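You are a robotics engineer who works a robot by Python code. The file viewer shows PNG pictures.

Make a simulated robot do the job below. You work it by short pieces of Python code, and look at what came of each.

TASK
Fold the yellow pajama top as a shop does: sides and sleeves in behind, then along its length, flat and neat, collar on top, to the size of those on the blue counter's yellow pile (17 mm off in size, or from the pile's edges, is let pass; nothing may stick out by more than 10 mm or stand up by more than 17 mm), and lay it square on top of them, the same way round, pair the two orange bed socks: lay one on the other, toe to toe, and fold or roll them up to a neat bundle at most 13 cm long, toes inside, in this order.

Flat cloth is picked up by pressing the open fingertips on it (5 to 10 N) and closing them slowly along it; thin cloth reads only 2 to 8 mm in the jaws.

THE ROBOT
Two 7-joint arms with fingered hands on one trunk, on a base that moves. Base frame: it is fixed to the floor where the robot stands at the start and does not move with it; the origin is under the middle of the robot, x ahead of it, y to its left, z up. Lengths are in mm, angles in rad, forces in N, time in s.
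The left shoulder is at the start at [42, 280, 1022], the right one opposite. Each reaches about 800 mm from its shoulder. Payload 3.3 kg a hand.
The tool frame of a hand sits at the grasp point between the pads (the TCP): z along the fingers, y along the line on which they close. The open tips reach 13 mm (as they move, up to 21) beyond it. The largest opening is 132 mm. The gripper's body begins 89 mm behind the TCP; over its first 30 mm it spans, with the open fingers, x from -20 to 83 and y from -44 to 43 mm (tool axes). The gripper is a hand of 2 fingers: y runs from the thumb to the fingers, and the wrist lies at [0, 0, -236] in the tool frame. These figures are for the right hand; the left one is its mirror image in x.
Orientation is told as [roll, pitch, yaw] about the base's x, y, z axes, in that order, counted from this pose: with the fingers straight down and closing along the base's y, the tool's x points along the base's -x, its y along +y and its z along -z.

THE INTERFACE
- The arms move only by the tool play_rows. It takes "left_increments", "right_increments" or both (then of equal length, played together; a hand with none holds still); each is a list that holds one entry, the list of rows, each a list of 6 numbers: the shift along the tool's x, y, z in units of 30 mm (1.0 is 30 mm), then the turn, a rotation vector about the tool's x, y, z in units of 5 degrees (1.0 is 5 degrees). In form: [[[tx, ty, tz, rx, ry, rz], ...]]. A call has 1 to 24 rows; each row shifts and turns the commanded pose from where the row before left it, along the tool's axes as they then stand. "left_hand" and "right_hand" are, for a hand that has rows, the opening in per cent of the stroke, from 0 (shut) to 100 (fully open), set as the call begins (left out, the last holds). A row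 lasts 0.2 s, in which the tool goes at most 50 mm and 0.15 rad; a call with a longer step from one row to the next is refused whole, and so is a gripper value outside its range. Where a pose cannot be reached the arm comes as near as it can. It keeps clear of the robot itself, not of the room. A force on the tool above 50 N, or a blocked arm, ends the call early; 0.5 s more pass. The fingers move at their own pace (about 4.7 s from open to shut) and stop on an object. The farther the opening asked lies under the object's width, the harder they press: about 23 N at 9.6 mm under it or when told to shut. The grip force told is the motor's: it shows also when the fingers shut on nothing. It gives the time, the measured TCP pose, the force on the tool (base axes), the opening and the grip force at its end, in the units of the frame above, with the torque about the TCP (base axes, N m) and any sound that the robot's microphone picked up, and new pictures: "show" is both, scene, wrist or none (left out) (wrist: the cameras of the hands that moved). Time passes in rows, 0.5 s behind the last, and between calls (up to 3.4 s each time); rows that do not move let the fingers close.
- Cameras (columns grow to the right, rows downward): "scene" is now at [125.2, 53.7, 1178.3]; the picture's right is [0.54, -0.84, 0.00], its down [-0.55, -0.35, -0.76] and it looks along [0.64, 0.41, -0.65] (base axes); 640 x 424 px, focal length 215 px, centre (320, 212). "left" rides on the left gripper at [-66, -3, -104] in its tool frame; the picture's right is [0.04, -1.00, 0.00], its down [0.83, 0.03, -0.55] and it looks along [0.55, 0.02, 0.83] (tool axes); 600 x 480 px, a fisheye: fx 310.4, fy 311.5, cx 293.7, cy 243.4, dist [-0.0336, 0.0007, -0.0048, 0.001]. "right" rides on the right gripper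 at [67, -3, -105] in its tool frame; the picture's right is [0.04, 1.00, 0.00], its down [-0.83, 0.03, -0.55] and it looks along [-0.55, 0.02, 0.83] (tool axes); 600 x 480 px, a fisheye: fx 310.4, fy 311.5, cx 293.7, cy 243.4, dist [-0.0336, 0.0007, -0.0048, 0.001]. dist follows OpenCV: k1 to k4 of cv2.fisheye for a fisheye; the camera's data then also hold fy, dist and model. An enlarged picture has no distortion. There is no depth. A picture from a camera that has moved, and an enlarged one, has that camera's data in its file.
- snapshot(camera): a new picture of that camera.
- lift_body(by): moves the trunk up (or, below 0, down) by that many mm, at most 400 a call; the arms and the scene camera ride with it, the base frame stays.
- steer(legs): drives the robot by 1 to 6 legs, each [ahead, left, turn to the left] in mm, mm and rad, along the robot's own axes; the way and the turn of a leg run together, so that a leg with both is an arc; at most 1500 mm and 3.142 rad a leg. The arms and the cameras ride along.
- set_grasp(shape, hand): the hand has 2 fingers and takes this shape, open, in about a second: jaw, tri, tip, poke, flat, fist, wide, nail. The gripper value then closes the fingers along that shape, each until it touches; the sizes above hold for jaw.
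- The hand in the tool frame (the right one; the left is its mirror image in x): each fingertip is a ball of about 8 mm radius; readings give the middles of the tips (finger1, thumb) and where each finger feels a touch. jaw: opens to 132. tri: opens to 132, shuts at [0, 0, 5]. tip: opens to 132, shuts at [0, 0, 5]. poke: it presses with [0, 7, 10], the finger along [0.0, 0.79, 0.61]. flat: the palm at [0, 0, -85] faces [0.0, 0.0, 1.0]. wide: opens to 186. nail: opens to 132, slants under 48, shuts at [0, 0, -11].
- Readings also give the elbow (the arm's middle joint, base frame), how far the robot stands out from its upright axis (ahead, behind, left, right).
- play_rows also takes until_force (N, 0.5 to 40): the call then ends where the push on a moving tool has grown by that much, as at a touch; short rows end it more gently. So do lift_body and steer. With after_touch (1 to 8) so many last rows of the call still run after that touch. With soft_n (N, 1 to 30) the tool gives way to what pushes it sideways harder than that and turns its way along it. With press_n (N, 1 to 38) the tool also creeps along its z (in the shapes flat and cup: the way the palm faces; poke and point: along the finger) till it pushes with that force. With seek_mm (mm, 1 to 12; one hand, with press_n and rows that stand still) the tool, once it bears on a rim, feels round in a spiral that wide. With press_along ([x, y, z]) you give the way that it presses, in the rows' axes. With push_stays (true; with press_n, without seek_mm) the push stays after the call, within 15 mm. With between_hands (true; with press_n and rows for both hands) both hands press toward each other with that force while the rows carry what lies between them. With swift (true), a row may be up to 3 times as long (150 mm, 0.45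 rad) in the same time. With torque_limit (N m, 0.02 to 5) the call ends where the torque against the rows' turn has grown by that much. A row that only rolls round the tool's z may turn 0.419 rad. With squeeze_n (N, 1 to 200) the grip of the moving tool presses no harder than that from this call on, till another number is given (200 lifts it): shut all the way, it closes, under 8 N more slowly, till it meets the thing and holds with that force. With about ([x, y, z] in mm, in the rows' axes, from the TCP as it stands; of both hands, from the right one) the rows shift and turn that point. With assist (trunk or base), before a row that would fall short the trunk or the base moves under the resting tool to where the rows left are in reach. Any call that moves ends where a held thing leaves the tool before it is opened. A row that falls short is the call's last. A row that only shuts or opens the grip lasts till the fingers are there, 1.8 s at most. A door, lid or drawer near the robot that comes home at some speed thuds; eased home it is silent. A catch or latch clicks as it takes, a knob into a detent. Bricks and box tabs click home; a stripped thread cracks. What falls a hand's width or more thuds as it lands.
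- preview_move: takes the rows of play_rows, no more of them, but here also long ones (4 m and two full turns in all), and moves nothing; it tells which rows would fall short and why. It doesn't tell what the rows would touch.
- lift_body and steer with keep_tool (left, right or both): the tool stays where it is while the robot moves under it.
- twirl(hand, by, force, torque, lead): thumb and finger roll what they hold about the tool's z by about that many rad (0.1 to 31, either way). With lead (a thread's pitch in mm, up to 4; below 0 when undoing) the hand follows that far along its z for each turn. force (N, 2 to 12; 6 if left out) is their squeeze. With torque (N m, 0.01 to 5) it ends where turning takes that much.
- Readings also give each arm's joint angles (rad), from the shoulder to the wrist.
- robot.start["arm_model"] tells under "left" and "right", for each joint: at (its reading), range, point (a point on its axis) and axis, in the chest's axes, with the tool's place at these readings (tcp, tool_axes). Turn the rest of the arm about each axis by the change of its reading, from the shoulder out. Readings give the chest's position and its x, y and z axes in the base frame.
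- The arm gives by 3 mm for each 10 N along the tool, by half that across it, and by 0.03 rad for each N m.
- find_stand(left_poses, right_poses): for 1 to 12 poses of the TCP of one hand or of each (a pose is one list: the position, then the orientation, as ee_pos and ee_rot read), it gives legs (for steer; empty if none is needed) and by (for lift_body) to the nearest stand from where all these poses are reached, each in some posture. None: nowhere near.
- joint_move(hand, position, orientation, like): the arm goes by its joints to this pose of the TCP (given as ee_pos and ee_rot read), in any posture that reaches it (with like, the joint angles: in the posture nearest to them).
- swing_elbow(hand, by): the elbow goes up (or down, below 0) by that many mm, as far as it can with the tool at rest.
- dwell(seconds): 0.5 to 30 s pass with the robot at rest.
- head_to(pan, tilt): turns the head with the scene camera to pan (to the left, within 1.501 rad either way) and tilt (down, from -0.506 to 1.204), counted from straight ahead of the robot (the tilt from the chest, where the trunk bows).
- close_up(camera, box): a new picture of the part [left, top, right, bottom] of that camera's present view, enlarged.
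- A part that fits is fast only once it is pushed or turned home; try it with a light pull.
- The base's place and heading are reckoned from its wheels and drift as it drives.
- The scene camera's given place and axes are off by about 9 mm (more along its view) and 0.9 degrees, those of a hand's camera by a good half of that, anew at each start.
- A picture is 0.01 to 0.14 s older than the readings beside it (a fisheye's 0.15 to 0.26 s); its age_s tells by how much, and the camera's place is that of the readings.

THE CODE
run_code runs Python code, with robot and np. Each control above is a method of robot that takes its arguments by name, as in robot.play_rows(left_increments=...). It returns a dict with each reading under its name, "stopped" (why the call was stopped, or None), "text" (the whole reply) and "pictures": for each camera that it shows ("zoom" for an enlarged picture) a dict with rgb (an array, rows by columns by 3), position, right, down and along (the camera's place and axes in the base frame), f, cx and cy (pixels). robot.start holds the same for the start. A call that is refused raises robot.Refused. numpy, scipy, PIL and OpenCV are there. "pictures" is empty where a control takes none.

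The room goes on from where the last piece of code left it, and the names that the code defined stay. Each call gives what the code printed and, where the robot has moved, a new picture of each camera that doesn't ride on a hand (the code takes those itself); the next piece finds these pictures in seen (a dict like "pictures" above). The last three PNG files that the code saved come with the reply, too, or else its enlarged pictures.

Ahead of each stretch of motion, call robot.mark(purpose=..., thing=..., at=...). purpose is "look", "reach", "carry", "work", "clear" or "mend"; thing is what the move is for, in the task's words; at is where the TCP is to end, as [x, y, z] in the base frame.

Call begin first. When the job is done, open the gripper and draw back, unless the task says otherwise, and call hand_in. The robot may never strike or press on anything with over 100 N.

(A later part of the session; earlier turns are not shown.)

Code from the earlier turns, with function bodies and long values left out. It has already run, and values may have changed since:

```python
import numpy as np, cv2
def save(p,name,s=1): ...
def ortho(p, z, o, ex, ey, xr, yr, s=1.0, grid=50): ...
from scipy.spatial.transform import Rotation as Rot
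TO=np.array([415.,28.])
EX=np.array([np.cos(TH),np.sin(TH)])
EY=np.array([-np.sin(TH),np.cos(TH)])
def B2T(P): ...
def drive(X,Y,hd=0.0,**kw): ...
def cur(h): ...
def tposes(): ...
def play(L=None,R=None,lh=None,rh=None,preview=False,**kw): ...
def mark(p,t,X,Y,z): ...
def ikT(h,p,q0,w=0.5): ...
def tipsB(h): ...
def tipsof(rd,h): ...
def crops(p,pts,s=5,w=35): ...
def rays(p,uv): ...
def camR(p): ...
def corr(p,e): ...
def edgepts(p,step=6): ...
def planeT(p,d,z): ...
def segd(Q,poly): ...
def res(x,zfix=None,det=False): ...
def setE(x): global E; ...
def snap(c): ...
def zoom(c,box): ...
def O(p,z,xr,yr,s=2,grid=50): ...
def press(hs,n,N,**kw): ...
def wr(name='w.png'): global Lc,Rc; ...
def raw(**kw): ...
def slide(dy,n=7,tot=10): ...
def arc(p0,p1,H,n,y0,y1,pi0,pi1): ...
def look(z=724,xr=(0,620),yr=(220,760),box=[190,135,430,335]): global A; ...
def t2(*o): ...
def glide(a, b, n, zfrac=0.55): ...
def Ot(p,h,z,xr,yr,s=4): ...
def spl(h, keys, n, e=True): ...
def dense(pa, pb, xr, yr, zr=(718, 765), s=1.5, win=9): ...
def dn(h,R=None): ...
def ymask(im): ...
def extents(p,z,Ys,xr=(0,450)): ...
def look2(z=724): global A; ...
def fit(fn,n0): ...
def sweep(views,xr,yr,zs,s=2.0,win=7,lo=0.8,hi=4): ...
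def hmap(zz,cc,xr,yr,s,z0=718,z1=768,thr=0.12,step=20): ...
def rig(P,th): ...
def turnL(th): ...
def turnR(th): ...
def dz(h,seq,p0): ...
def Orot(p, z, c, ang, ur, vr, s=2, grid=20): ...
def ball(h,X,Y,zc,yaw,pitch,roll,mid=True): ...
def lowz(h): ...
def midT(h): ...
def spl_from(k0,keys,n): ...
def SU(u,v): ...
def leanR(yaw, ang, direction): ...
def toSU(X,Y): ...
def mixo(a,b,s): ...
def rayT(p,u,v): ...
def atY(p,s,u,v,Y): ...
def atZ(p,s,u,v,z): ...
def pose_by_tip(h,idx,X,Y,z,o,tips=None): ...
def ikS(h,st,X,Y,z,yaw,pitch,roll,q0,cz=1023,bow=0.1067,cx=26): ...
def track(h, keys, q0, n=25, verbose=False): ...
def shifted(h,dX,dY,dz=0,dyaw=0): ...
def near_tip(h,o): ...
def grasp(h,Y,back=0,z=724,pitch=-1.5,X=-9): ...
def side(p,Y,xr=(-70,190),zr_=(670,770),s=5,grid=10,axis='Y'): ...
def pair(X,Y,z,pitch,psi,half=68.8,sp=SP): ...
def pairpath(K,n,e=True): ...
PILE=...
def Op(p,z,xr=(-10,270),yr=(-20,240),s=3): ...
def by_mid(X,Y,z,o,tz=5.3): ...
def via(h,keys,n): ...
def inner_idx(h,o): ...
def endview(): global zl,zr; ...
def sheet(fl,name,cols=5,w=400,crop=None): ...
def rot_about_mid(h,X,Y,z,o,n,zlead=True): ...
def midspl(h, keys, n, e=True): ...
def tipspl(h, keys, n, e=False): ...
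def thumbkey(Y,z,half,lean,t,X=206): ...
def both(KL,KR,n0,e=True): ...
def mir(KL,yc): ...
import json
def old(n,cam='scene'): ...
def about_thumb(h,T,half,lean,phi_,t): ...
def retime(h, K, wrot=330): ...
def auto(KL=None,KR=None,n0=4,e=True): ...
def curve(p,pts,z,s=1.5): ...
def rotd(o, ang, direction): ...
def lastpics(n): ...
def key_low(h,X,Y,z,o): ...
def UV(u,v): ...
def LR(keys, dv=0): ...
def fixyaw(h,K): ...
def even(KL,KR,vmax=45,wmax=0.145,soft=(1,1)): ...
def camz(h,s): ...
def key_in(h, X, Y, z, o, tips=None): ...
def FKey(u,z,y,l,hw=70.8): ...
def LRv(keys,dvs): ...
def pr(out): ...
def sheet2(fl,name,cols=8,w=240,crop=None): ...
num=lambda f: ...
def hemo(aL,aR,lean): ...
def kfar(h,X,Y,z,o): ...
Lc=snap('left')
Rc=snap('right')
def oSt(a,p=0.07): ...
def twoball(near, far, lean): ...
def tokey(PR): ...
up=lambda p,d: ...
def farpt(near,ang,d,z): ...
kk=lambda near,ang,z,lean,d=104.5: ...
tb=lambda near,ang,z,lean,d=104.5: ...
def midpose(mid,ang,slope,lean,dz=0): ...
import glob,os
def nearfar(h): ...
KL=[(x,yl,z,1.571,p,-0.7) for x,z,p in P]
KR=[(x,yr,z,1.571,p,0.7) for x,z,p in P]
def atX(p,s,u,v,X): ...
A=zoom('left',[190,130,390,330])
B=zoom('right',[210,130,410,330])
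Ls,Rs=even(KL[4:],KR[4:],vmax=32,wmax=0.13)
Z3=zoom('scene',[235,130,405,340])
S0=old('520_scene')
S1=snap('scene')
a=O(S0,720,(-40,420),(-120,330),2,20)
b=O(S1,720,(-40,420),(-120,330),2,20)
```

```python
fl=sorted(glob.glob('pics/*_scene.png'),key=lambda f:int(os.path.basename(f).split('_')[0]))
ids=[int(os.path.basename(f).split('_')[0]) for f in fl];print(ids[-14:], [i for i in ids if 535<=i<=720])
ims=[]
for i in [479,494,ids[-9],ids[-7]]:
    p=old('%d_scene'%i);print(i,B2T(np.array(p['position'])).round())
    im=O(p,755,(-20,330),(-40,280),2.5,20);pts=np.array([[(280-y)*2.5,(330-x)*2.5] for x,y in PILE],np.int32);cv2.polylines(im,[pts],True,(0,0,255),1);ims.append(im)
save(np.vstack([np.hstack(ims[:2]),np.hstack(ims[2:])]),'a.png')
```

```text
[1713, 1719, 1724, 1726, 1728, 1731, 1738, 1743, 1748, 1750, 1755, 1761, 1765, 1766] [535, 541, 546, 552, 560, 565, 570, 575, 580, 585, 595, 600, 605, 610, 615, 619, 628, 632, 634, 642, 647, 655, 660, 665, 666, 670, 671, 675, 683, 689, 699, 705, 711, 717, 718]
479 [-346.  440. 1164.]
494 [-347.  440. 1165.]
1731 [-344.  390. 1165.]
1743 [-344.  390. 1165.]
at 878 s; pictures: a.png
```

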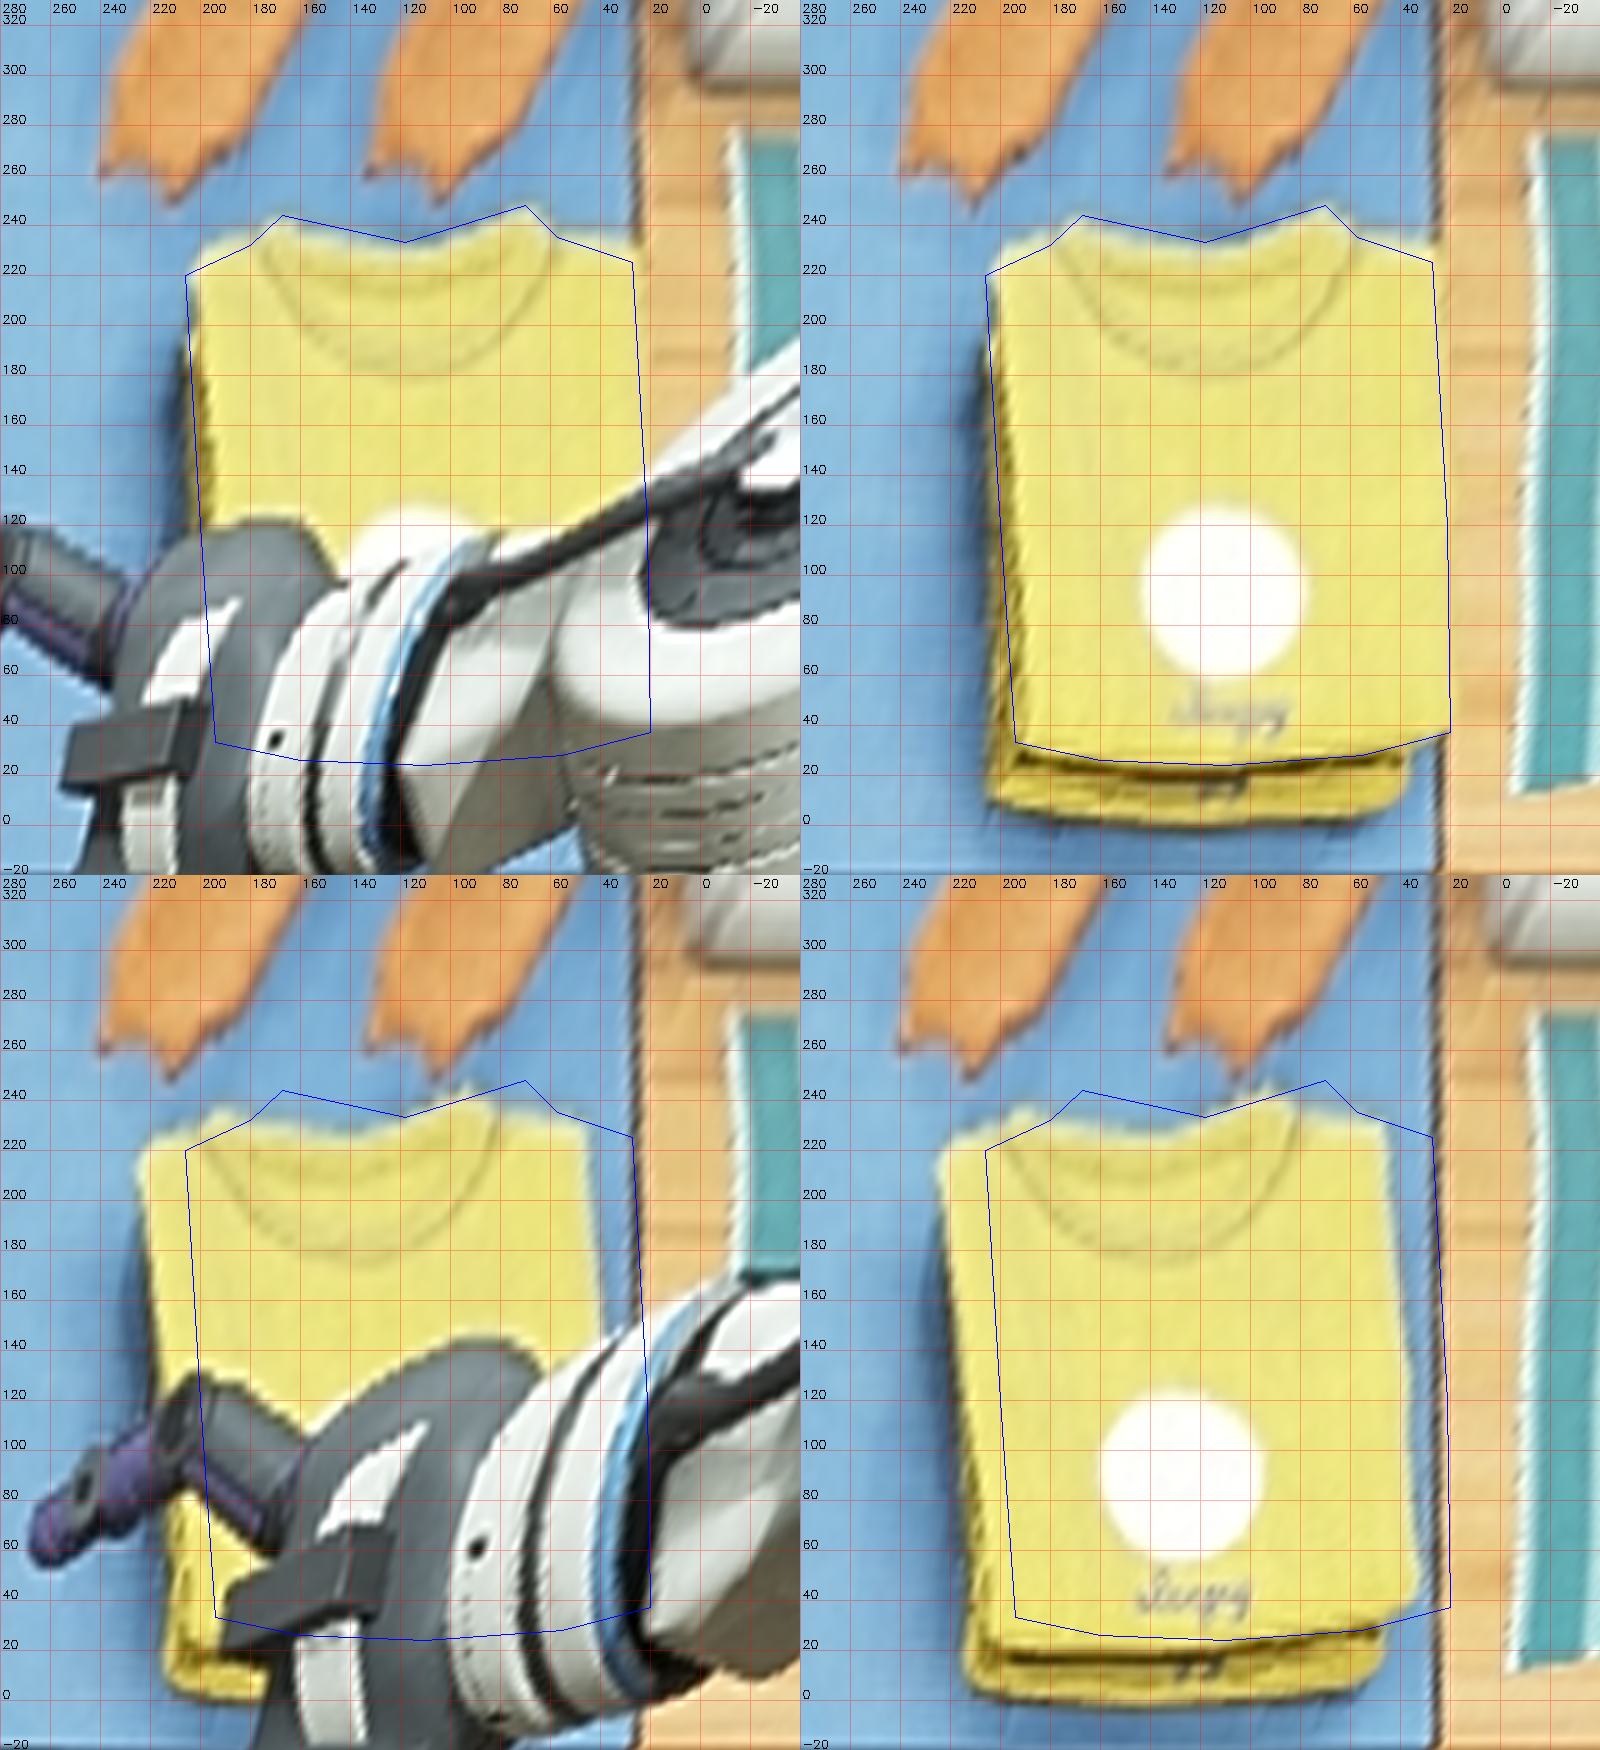

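```python
def moon(p):
    im=ortho(p,757,TO,EX,EY,(20,180),(40,220),1,0) if False else O(p,757,(20,180),(40,220),1,1000)
    m=((im.min(2)>205)&(im.max(2).astype(int)-im.min(2)<40)).astype(np.uint8)
    n,lab,st,ce=cv2.connectedComponentsWithStats(m)
    for k in range(1,n):
        if 3000<st[k,4]<3900 and 60<st[k,2]<72 and 60<st[k,3]<72: return round(180-ce[k][1],1),round(220-ce[k][0],1)
out=[]
for i in ids:
    if i<400: continue
    try:m=moon(old('%d_scene'%i))
    except Exception as e:m=None
    if m:out.append((i,m))
prev=None
for i,m in out:
    if prev is None or np.hypot(m[0]-prev[1][0],m[1]-prev[1][1])>3:print(prev,'->',i,m)
    prev=(i,m)
print(out[-3:])
```

```text
None -> 494 (np.float64(90.8), np.float64(112.7))
(514, (np.float64(91.1), np.float64(112.7))) -> 552 (np.float64(87.7), np.float64(117.8))
(565, (np.float64(86.6), np.float64(117.4))) -> 665 (np.float64(90.9), np.float64(117.9))
(665, (np.float64(90.9), np.float64(117.9))) -> 717 (np.float64(86.5), np.float64(126.8))
[(1743, (np.float64(87.3), np.float64(129.1))), (1748, (np.float64(87.1), np.float64(129.1))), (1750, (np.float64(87.1), np.float64(129.1)))]
at 878 s; pictures: none, as the robot has not moved
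```

```python
c0=np.array([91,112.7]);c1=np.array([89.5,128.3]);a=np.radians(2.2)
PILE0=[tuple(p) for p in PILE] if 'PILE0' not in globals() else PILE0
PILE=[tuple(c1+np.array([[np.cos(a),-np.sin(a)],[np.sin(a),np.cos(a)]])@(np.array(p)-c0)) for p in PILE0];print(np.round(PILE))
al=sorted(glob.glob('pics/*.png'),key=lambda f:int(os.path.basename(f).split('_')[0]) if os.path.basename(f).split('_')[0].isdigit() else -1)
sel=[f for f in al if os.path.basename(f).split('_')[0].isdigit() and 532<=int(os.path.basename(f).split('_')[0])<=566 and 'scene' not in f]
sheet2(sel,'a.png',cols=5,w=360)
for f in sel:
    if 'left' in f:
        d=json.load(open(f[:-4]+'.json'));Rc_=np.column_stack([d['right'],d['down'],d['along']])
        Rt_=np.column_stack([[0.04,-1,0],[0.83,0.03,-0.55],[0.55,0.02,0.83]]);R=Rc_@np.linalg.inv(Rt_);P=np.array(d['position'])-R@np.array([-66,-3,-104]);print(f,B2T(P).round(),np.round(tokey((P,Rot.from_matrix(R).as_matrix()))[3:],2))
```

```text
[[ 28. 207.]
 [ 23. 173.]
 [ 23. 123.]
 [ 29.  68.]
 [ 39.  34.]
 [122.  38.]
 [227.  48.]
 [236.  78.]
 [248.  92.]
 [231. 139.]
 [240. 188.]
 [228. 201.]
 [215. 226.]
 [115. 217.]]
pics/532_left.png [171. 184. 793.] [ 1.6   0.9  -0.74]
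pics/538_left.png [187. 179. 793.] [ 1.56  0.93 -0.7 ]
pics/544_left.png [187. 178. 796.] [ 1.56  0.93 -0.7 ]
pics/549_left.png [188. 257. 803.] [ 1.57  0.6  -0.8 ]
pics/558_left.png [176. 243. 780.] [ 1.57  0.   -1.04]
pics/562_left.png [180. 207. 780.] [ 1.57 -0.01 -1.05]
at 878 s; pictures: a.png
```

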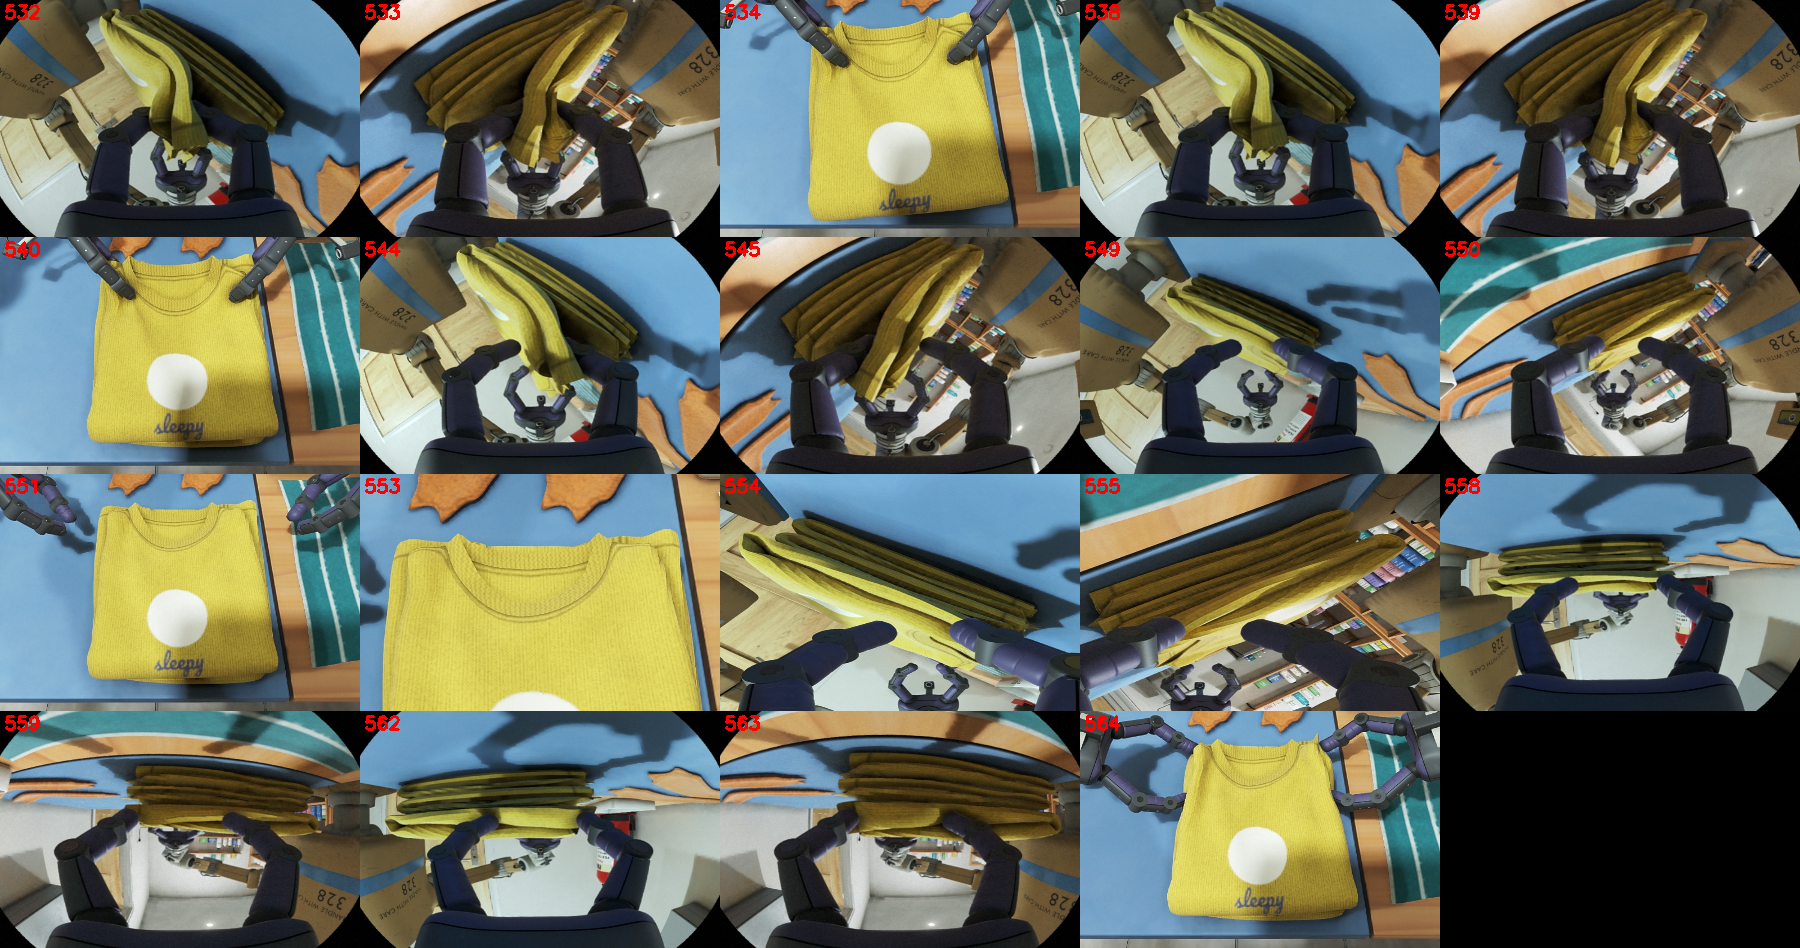

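```python
def pk(X,Y,z,pitch,psi=0.095,half=64.3,sp=0.7):
    return [tokey(p) for p in pair(X,Y,z,pitch,psi,half,sp)]
W=[(22,118,948,0.33,0.07),(14,118.5,920,0.36,0.095),(60,122.5,911,0.47,0.095),(106,127,892,0.6,0.095),(146,131,856,0.74,0.095),(170,133.5,820,0.86,0.095),(181,134.5,793,0.95,0.095)]
ks=[pk(*w) for w in W];KL=[k[0] for k in ks];KR=[k[1] for k in ks]
print(np.round(KL,2));print(np.round(KR,2))
Ls,Rs=even(KL,KR,vmax=22,wmax=0.1);print(len(Ls))
r=play(Ls,Rs,preview=True)
# reach at the final pull
for pt in(0.95,1.05,1.15):
    L_,R_=pair(196,135.5,790,pt,0.095,64.3)
    print(pt);r=play(Ls+[L_],Rs+[R_],preview=True)
```

```text
[[ 1.6430e+01  1.7864e+02  9.4417e+02  1.6600e+00  2.7000e-01 -7.2000e-01]
 [ 6.8000e+00  1.7898e+02  9.1621e+02  1.6900e+00  2.8000e-01 -7.3000e-01]
 [ 5.2400e+01  1.8294e+02  9.0739e+02  1.6900e+00  3.9000e-01 -7.4000e-01]
 [ 9.7950e+01  1.8739e+02  8.8865e+02  1.6800e+00  5.3000e-01 -7.5000e-01]
 [ 1.3750e+02  1.9135e+02  8.5301e+02  1.6700e+00  6.8000e-01 -7.6000e-01]
 [ 1.6117e+02  1.9382e+02  8.1736e+02  1.6600e+00  8.0000e-01 -7.7000e-01]
 [ 1.7194e+02  1.9480e+02  7.9064e+02  1.6500e+00  9.0000e-01 -7.8000e-01]]
[[2.4950e+01 5.7170e+01 9.4417e+02 1.6600e+00 3.8000e-01 6.8000e-01]
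 [1.8350e+01 5.7750e+01 9.1621e+02 1.6800e+00 4.3000e-01 6.6000e-01]
 [6.3950e+01 6.1710e+01 9.0739e+02 1.6800e+00 5.4000e-01 6.5000e-01]
 [1.0950e+02 6.6170e+01 8.8865e+02 1.6700e+00 6.6000e-01 6.4000e-01]
 [1.4905e+02 7.0130e+01 8.5301e+02 1.6600e+00 7.9000e-01 6.3000e-01]
 [1.7272e+02 7.2600e+01 8.1736e+02 1.6500e+00 9.1000e-01 6.3000e-01]
 [1.8349e+02 7.3580e+01 7.9064e+02 1.6400e+00 9.9000e-01 6.2000e-01]]
15
every row is in reach
left fingertips at the last pose, as now bent (base frame): [[506.0, 265.0, 800.0], [516.0, 271.0, 786.0]]
right fingertips at the last pose, as now bent (base frame): [[557.0, 155.0, 800.0], [568.0, 160.0, 785.0]]
0.95
every row is in reach
left fingertips at the last pose, as now bent (base frame): [[520.0, 271.0, 797.0], [530.0, 277.0, 783.0]]
right fingertips at the last pose, as now bent (base frame): [[571.0, 161.0, 797.0], [582.0, 166.0, 782.0]]
1.05
right hand would fall short: row 16 (row 16: joint 6 at its end (1 is at the shoulder); short by 4.0 mm and 0.035 rad; the last pose is in reach with the trunk moved by -50.0 mm; with assist the robot looks for a place from which the rows are in reach)
left fingertips at the last pose, as now bent (base frame): [[521.0, 271.0, 798.0], [530.0, 276.0, 783.0]]
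right fingertips at the last pose, as now bent (base frame): [[572.0, 162.0, 798.0], [581.0, 165.0, 782.0]]
1.15
right hand would fall short: row 16 (row 16: joint 6 at its end (1 is at the shoulder); short by 7.0 mm and 0.087 rad; the last pose is in reach with the trunk moved by -50.0 mm; with assist the robot looks for a place from which the rows are in reach)
left fingertips at the last pose, as now bent (base frame): [[522.0, 271.0, 799.0], [529.0, 276.0, 783.0]]
right fingertips at the last pose, as now bent (base frame): [[572.0, 162.0, 799.0], [580.0, 165.0, 782.0]]
at 878 s; pictures: scene
```

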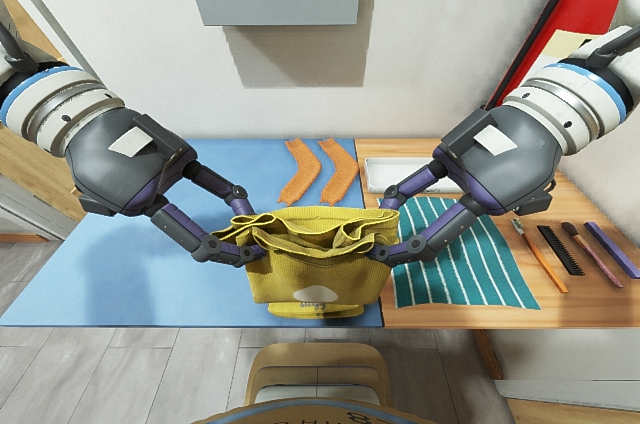

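```python
mark('carry','yellow pajama top',194,135,792)
Ls,Rs=even(KL,KR,vmax=18,wmax=0.1);print(len(Ls))
r=play(Ls,Rs)
Z3=zoom('scene',[240,190,390,335]);save(Op(Z3,780,(-20,280),(-10,270),3.5),'a.png')
wr()
for h in('left','right'):print(h,[B2T(t).round(1) for t in tipsB(h)])
```

```text
18
left T [175.5 199.3 792.7] yaw,roll,pitch [ 1.653 -0.773  0.893] F [-0.3, -0.1, 1.5] open 0.0 grip 23.1 tips [[-0.2, 12.4, 6.9], [0.0, -5.8, 5.4]] q [1.702, 0.307, -1.953, 1.025, -1.016, 1.309, -0.162]
right T [187.   70.4 793. ] yaw,roll,pitch [1.64  0.627 0.99 ] F [-1.5, -0.1, 0.5] open 0.0 grip 22.7 tips [[-0.3, 12.1, 6.2], [0.1, -6.4, 4.9]] q [1.703, -0.028, -2.327, 0.621, -0.726, 1.73, -0.106]
t 883.1 stopped None base [-217.063  117.482    0.342] chest [-186.  119. 1026.]
["left joints allow a turn about the tool's z of: [4.887, -3.665]", "right joints allow a turn about the tool's z of: [3.316, -4.363]"]
left [array([164.3, 193.9, 799.6]), array([175.8, 195.9, 785.6])]
right [array([175.9,  73.6, 800.2]), array([187.4,  73.6, 785.6])]
at 884 s; pictures: scene, a.png, w.png
```

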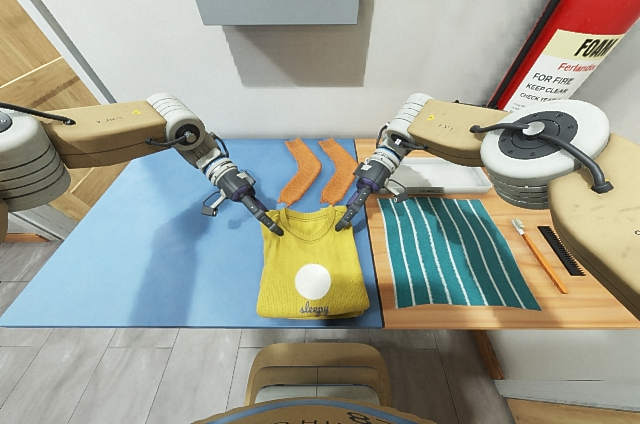

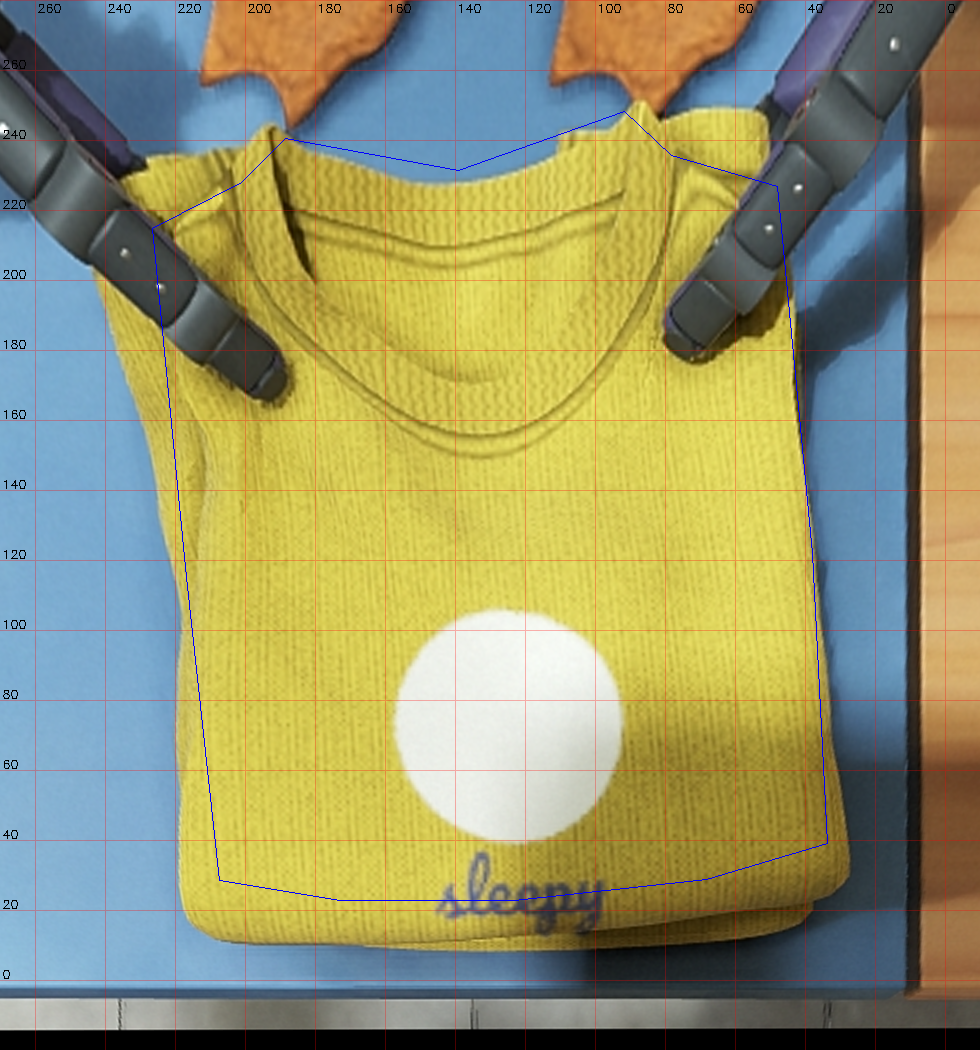

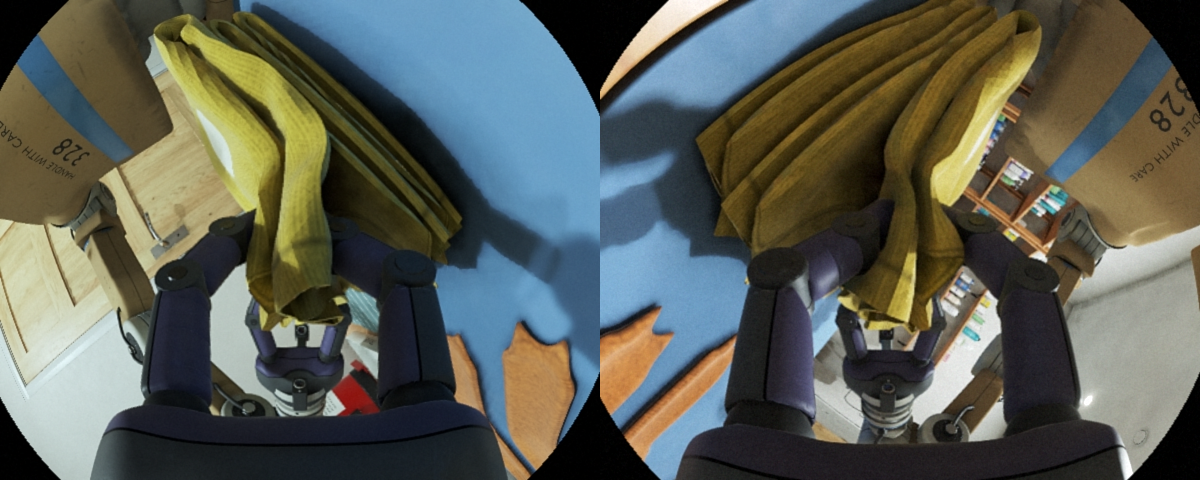

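```python
Zb=zoom('scene',[245,270,385,330]);save(Zb,'a.png',1.6)
c=cur('left'),cur('right')
def pk2(X,Y,z,pitch,dl=0,dr=0,psi=0.095,sp=0.7):
    a,b=pk(X,Y,z,pitch,psi,64.3,sp);a=list(a);b=list(b);a[1]+=dl;b[1]+=dr;return tuple(a),tuple(b)
W=[pk2(200,136,790,0.82,-5,0),pk2(220,138,787,0.66,-11,1),pk2(240,139.5,787,0.5,-15,2),pk2(252,140.5,800,0.35,-12,0)]
KL=[w[0] for w in W];KR=[w[1] for w in W]
Ls,Rs=even(KL,KR,vmax=12,wmax=0.1);print(len(Ls))
Ls=[c[0]]*6+Ls;Rs=[c[1]]*6+Rs
r=play(Ls,Rs,preview=True)
```

```text
8
every row is in reach
left fingertips at the last pose, as now bent (base frame): [[574.0, 281.0, 799.0], [589.0, 289.0, 794.0]]
right fingertips at the last pose, as now bent (base frame): [[620.0, 184.0, 799.0], [637.0, 191.0, 794.0]]
at 886 s; pictures: scene, a.png
```

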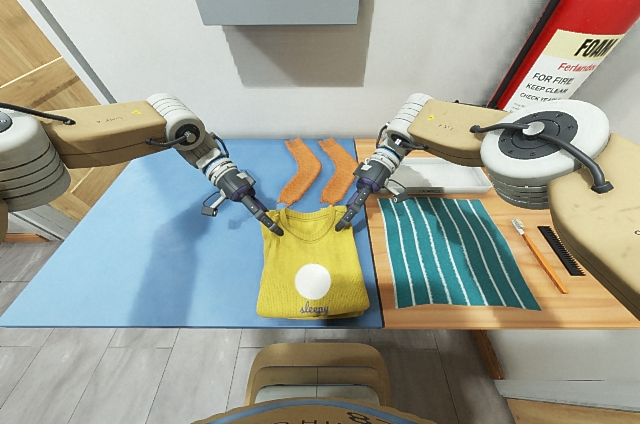

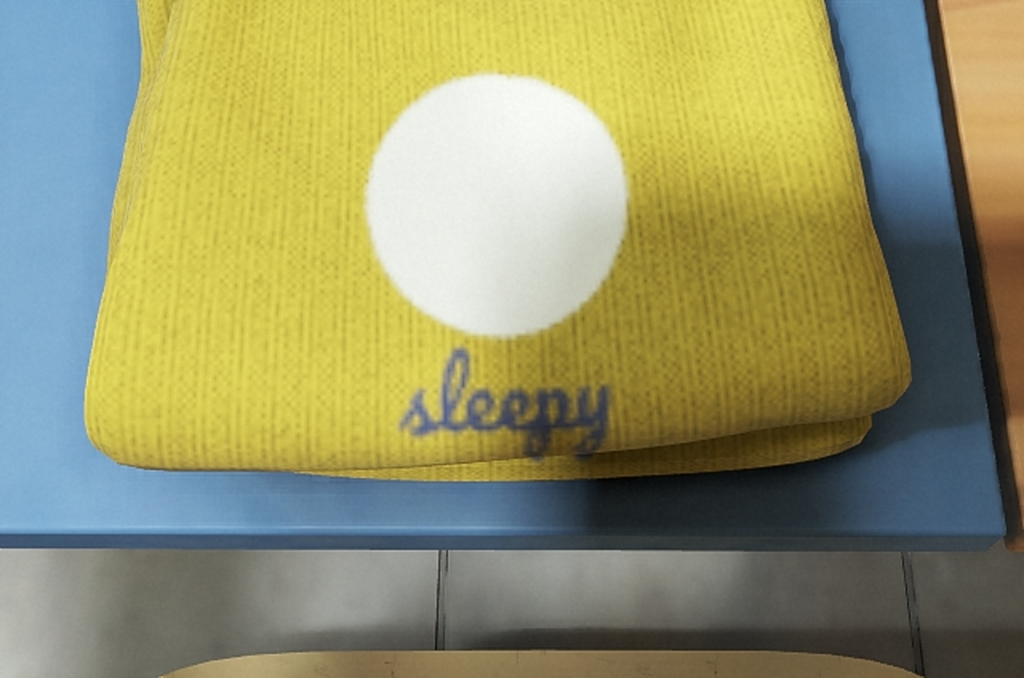

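```python
mark('clear','yellow pajama top',252,140,800)
r=play(Ls,Rs,lh=26,rh=26)
Z3=zoom('scene',[240,190,390,335]);save(Op(Z3,775,(-20,280),(-10,270),3.5),'a.png')
wr()
for h in('left','right'):print(h,[B2T(t).round(1) for t in tipsB(h)])
```

```text
left T [245.7 192.6 800.6] yaw,roll,pitch [ 1.684 -0.736  0.275] F [-0.2, 0.1, 0.5] open 34.5 grip 0.0 tips [[-0.1, 24.1, 4.9], [1.0, -26.3, 4.9]] q [1.801, 0.435, -1.794, 1.283, -0.897, 0.775, -0.248]
right T [257.7  76.8 799.7] yaw,roll,pitch [1.695 0.66  0.43 ] F [-1.4, -0.3, 0.3] open 33.3 grip 0.1 tips [[0.1, 24.8, 4.6], [0.0, -24.8, 4.8]] q [1.881, 0.152, -2.131, 0.958, -0.656, 1.14, -0.267]
t 890.8 stopped None base [-217.063  117.482    0.342] chest [-186.  119. 1025.]
["left joints allow a turn about the tool's z of: [3.316, -3.491]", "right joints allow a turn about the tool's z of: [3.84, -3.316]"]
left [array([222.1, 187.4, 805.3]), array([269.6, 190.8, 788.7])]
right [array([233. ,  77.1, 804.9]), array([279.3,  82.2, 787.7])]
at 891 s; pictures: scene, a.png, w.png
```

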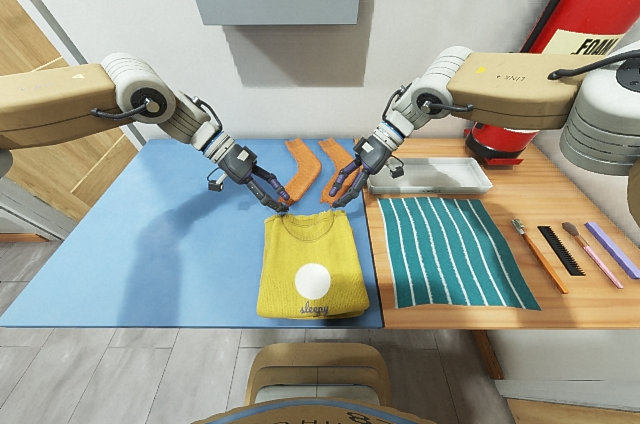

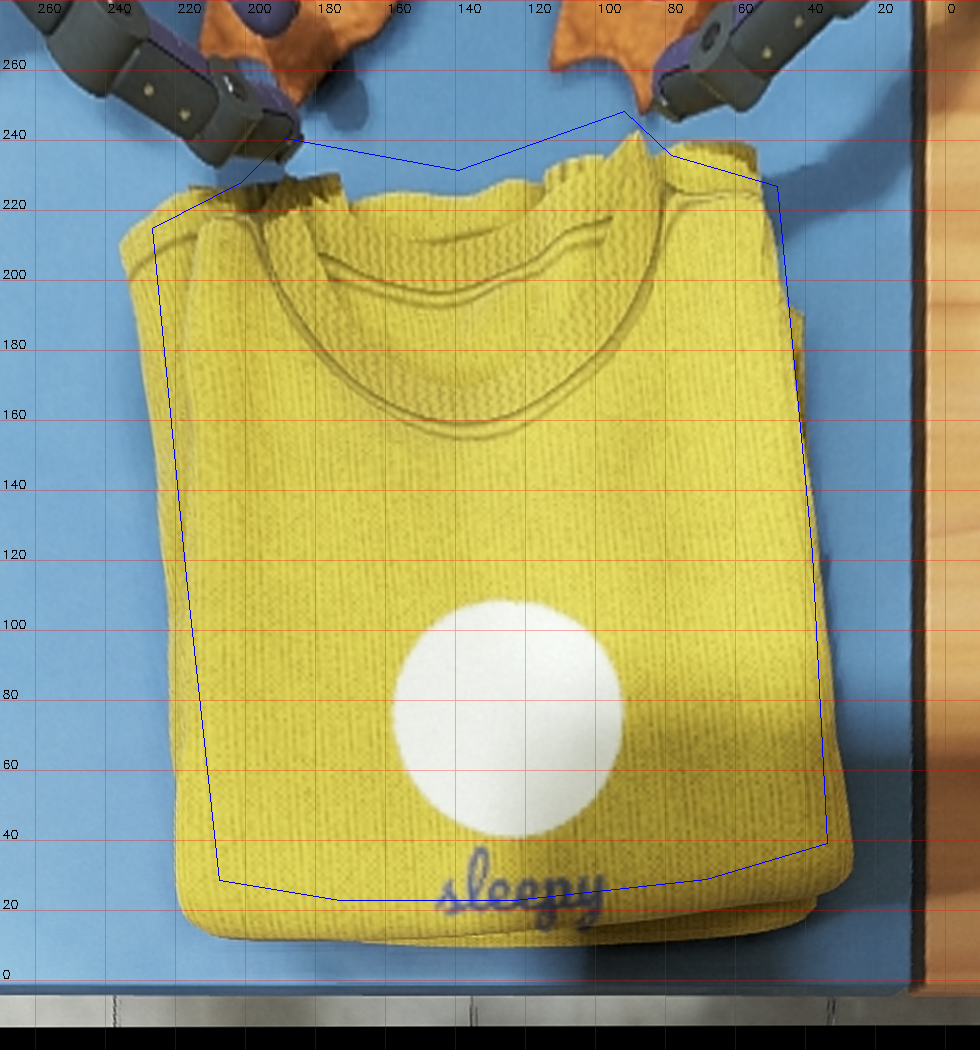

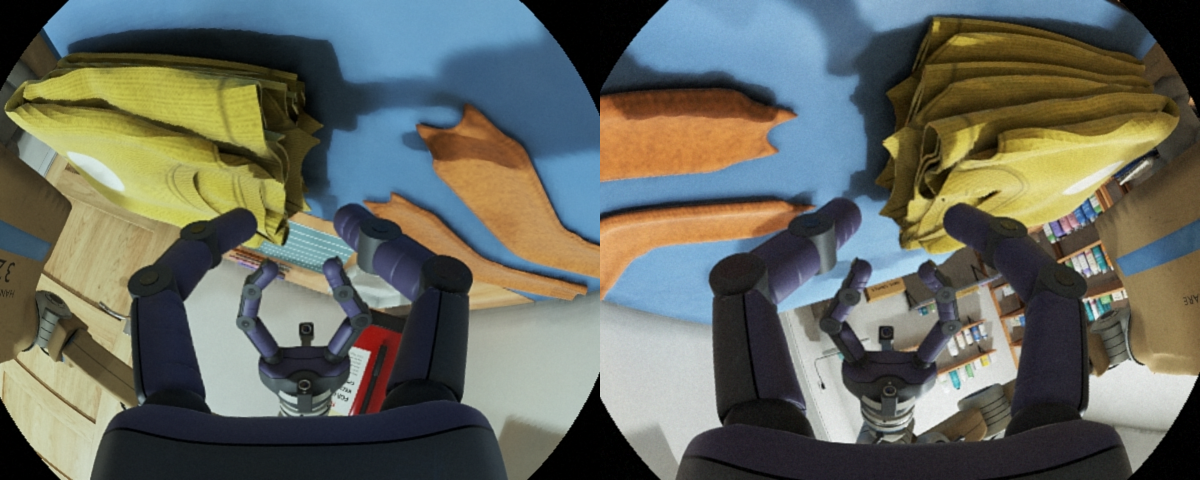

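```python
Zc=zoom('scene',[255,195,365,265]);save(Zc,'a.png',1.8)
ZL=zoom('left',[110,30,350,260]);ZR=zoom('right',[260,0,520,260]);save(ZL,'b.png',1.6);save(ZR,'c.png',1.6)
```

```text
at 891 s; pictures: a.png, b.png, c.png
```

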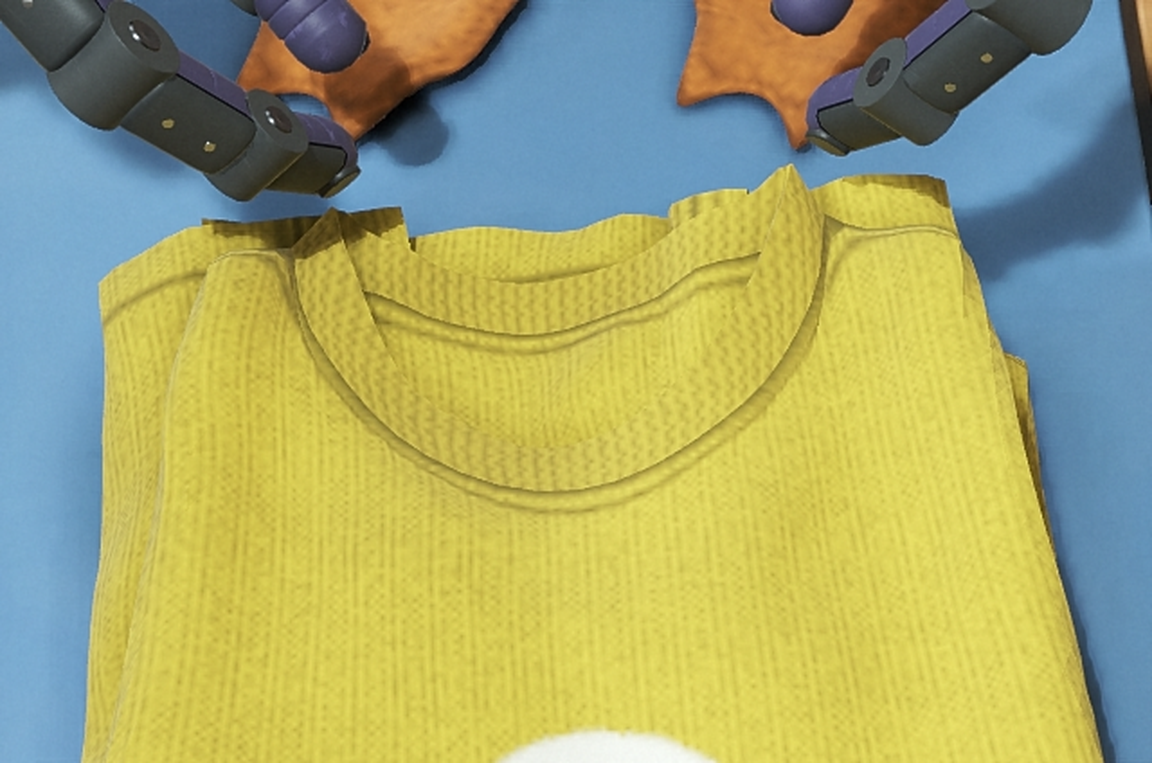

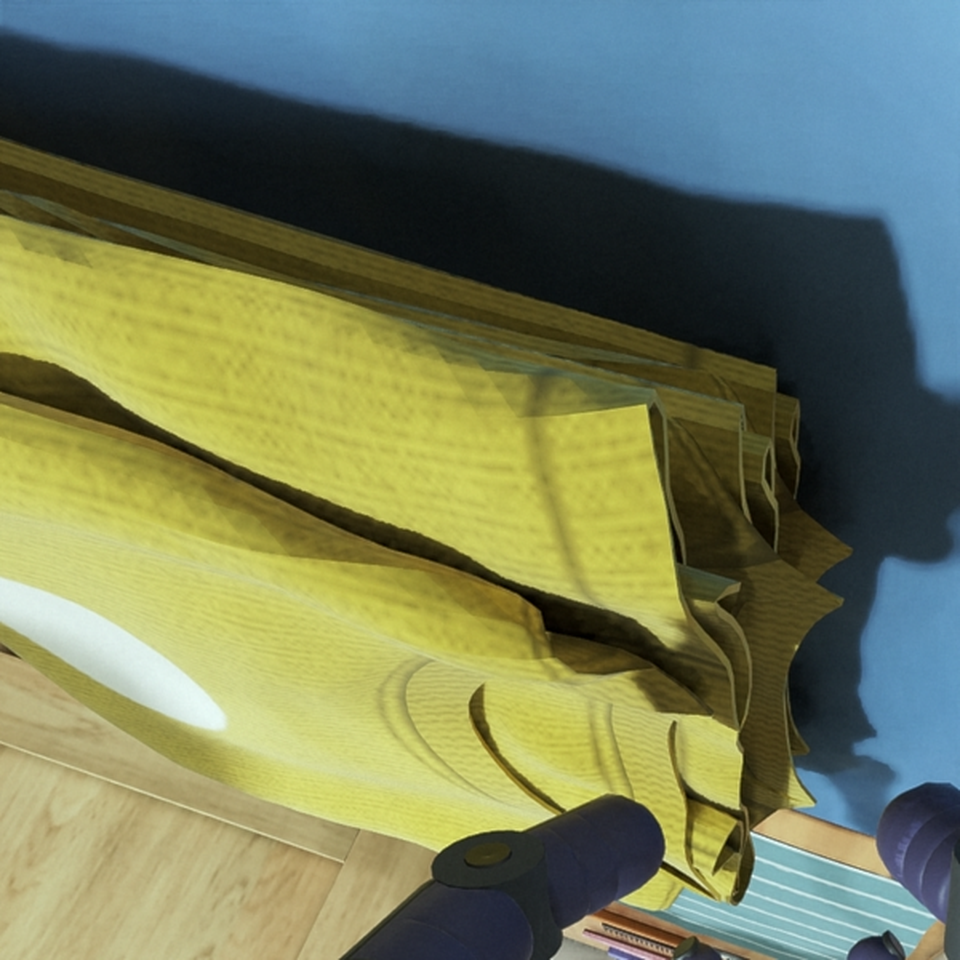

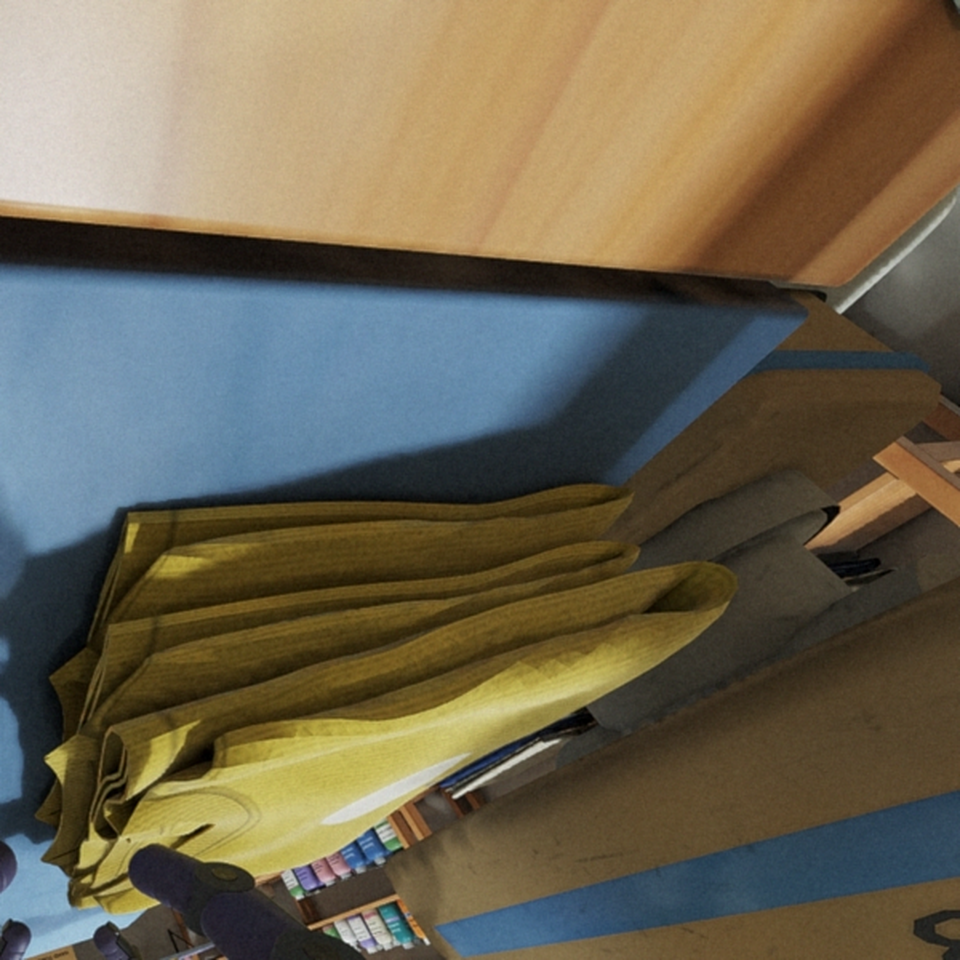

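```python
print('L hem corner',t2((Zc,1.8,100,282),(ZL,1.6,650,404)))
print('L shoulder',t2((Zc,1.8,208,260),(ZL,1.6,550,655)))
print('L collar',t2((Zc,1.8,333,208),(ZL,1.6,738,730)))
print('R hem corner',t2((Zc,1.8,946,181),(ZR,1.6,112,735)))
print('R shoulder',t2((Zc,1.8,958,238),(ZR,1.6,214,765)))
print('R collar',t2((Zc,1.8,792,164),(ZR,1.6,118,838)))
print('pile hem R top',atY(ZR,1.6,108,624,44),'pile sh R top',atY(ZR,1.6,150,657,46),'low',atY(ZR,1.6,128,512,42),atY(ZR,1.6,170,549,44))
print('pile hem L',atY(ZL,1.6,776,368,226),atY(ZL,1.6,742,405,226))
print('pile collar pts',t2((ZL,1.6,843,597),(ZR,1.6,42,858)),t2((ZL,1.6,816,804),(ZR,1.6,47,756)))
print('fold R',atY(ZR,1.6,737,580,28),'pile nose R',atY(ZR,1.6,638,552,34),atY(ZR,1.6,633,493,32))
print('top profile R edge',[atY(ZR,1.6,u,v,Y) for u,v,Y in[(700,562,28),(600,575,31),(400,655,38),(300,700,42)]])
```

```text
L hem corner (array([217.5, 238.1, 765.7]), array([0.8, 0.8]))
L shoulder (array([208.1, 209.7, 786.9]), array([0.8, 0.8]))
L collar (array([232.4, 186.7, 776.7]), array([3.2, 3.2]))
R hem corner (array([241. ,  53.4, 771.3]), array([0.7, 0.7]))
R shoulder (array([214.7,  54.5, 786.2]), array([1.3, 1.3]))
R collar (array([234.7,  88.6, 786.5]), array([1.4, 1.4]))
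pile hem R top [234.7  44.  744.3] pile sh R top [225.9  46.  755.4] low [213.6  42.  705.1] [204.6  44.  719.1]
pile hem L [227.2 226.  744. ] [224.9 226.  751.5]
pile collar pts (array([243.1, 187.2, 748.7]), array([1., 1.])) (array([250.2,  88.9, 749.6]), array([0.8, 0.8]))
fold R [ 35.6  28.  780. ] pile nose R [ 46.4  34.  756.7] [ 27.9  32.  732.1]
top profile R edge [array([ 44. ,  28. , 770.9]), array([ 81.7,  31. , 766.8]), array([160.2,  38. , 776.2]), array([193.5,  42. , 781. ])]
at 891 s; pictures: none, as the robot has not moved
```

```python
sel=[f for f in al if os.path.basename(f).split('_')[0].isdigit() and 551<=int(os.path.basename(f).split('_')[0])<=668 and 'zoom' in f]
ims=[];names=[]
for f in sel:
    d=json.load(open(f[:-4]+'.json'))
    if B2T(np.array(d['position']))[2]>1100:
        p=old(os.path.basename(f)[:-4]);im=O(p,775,(-10,270),(-20,240),1.5,20);pts=np.array([[(240-y)*1.5,(270-x)*1.5] for x,y in PILE0],np.int32);cv2.polylines(im,[pts],True,(0,0,255),1)
        cv2.putText(im,os.path.basename(f).split('_')[0],(150,410),0,0.8,(255,0,0),2);ims.append(im)
print(len(ims))
while len(ims)%5:ims.append(ims[0]*0)
save(np.vstack([np.hstack(ims[i:i+5]) for i in range(0,len(ims),5)]),'a.png')
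```

```text
21
at 891 s; pictures: none, as the robot has not moved
```

View a.png

```text
The path a.png is not an absolute path, it should start with `/`. Maybe you meant /a.png?
```

```python
print(os.getcwd())
big=np.vstack([np.hstack(ims[i:i+5]) for i in range(0,len(ims),5)]);print(big.shape)
save(big[:1260],'s1.png');save(big[1260:],'s2.png')
```

```text
/workdir/runs/start0
(2100, 1950, 3)
at 891 s; pictures: s1.png, s2.png
```

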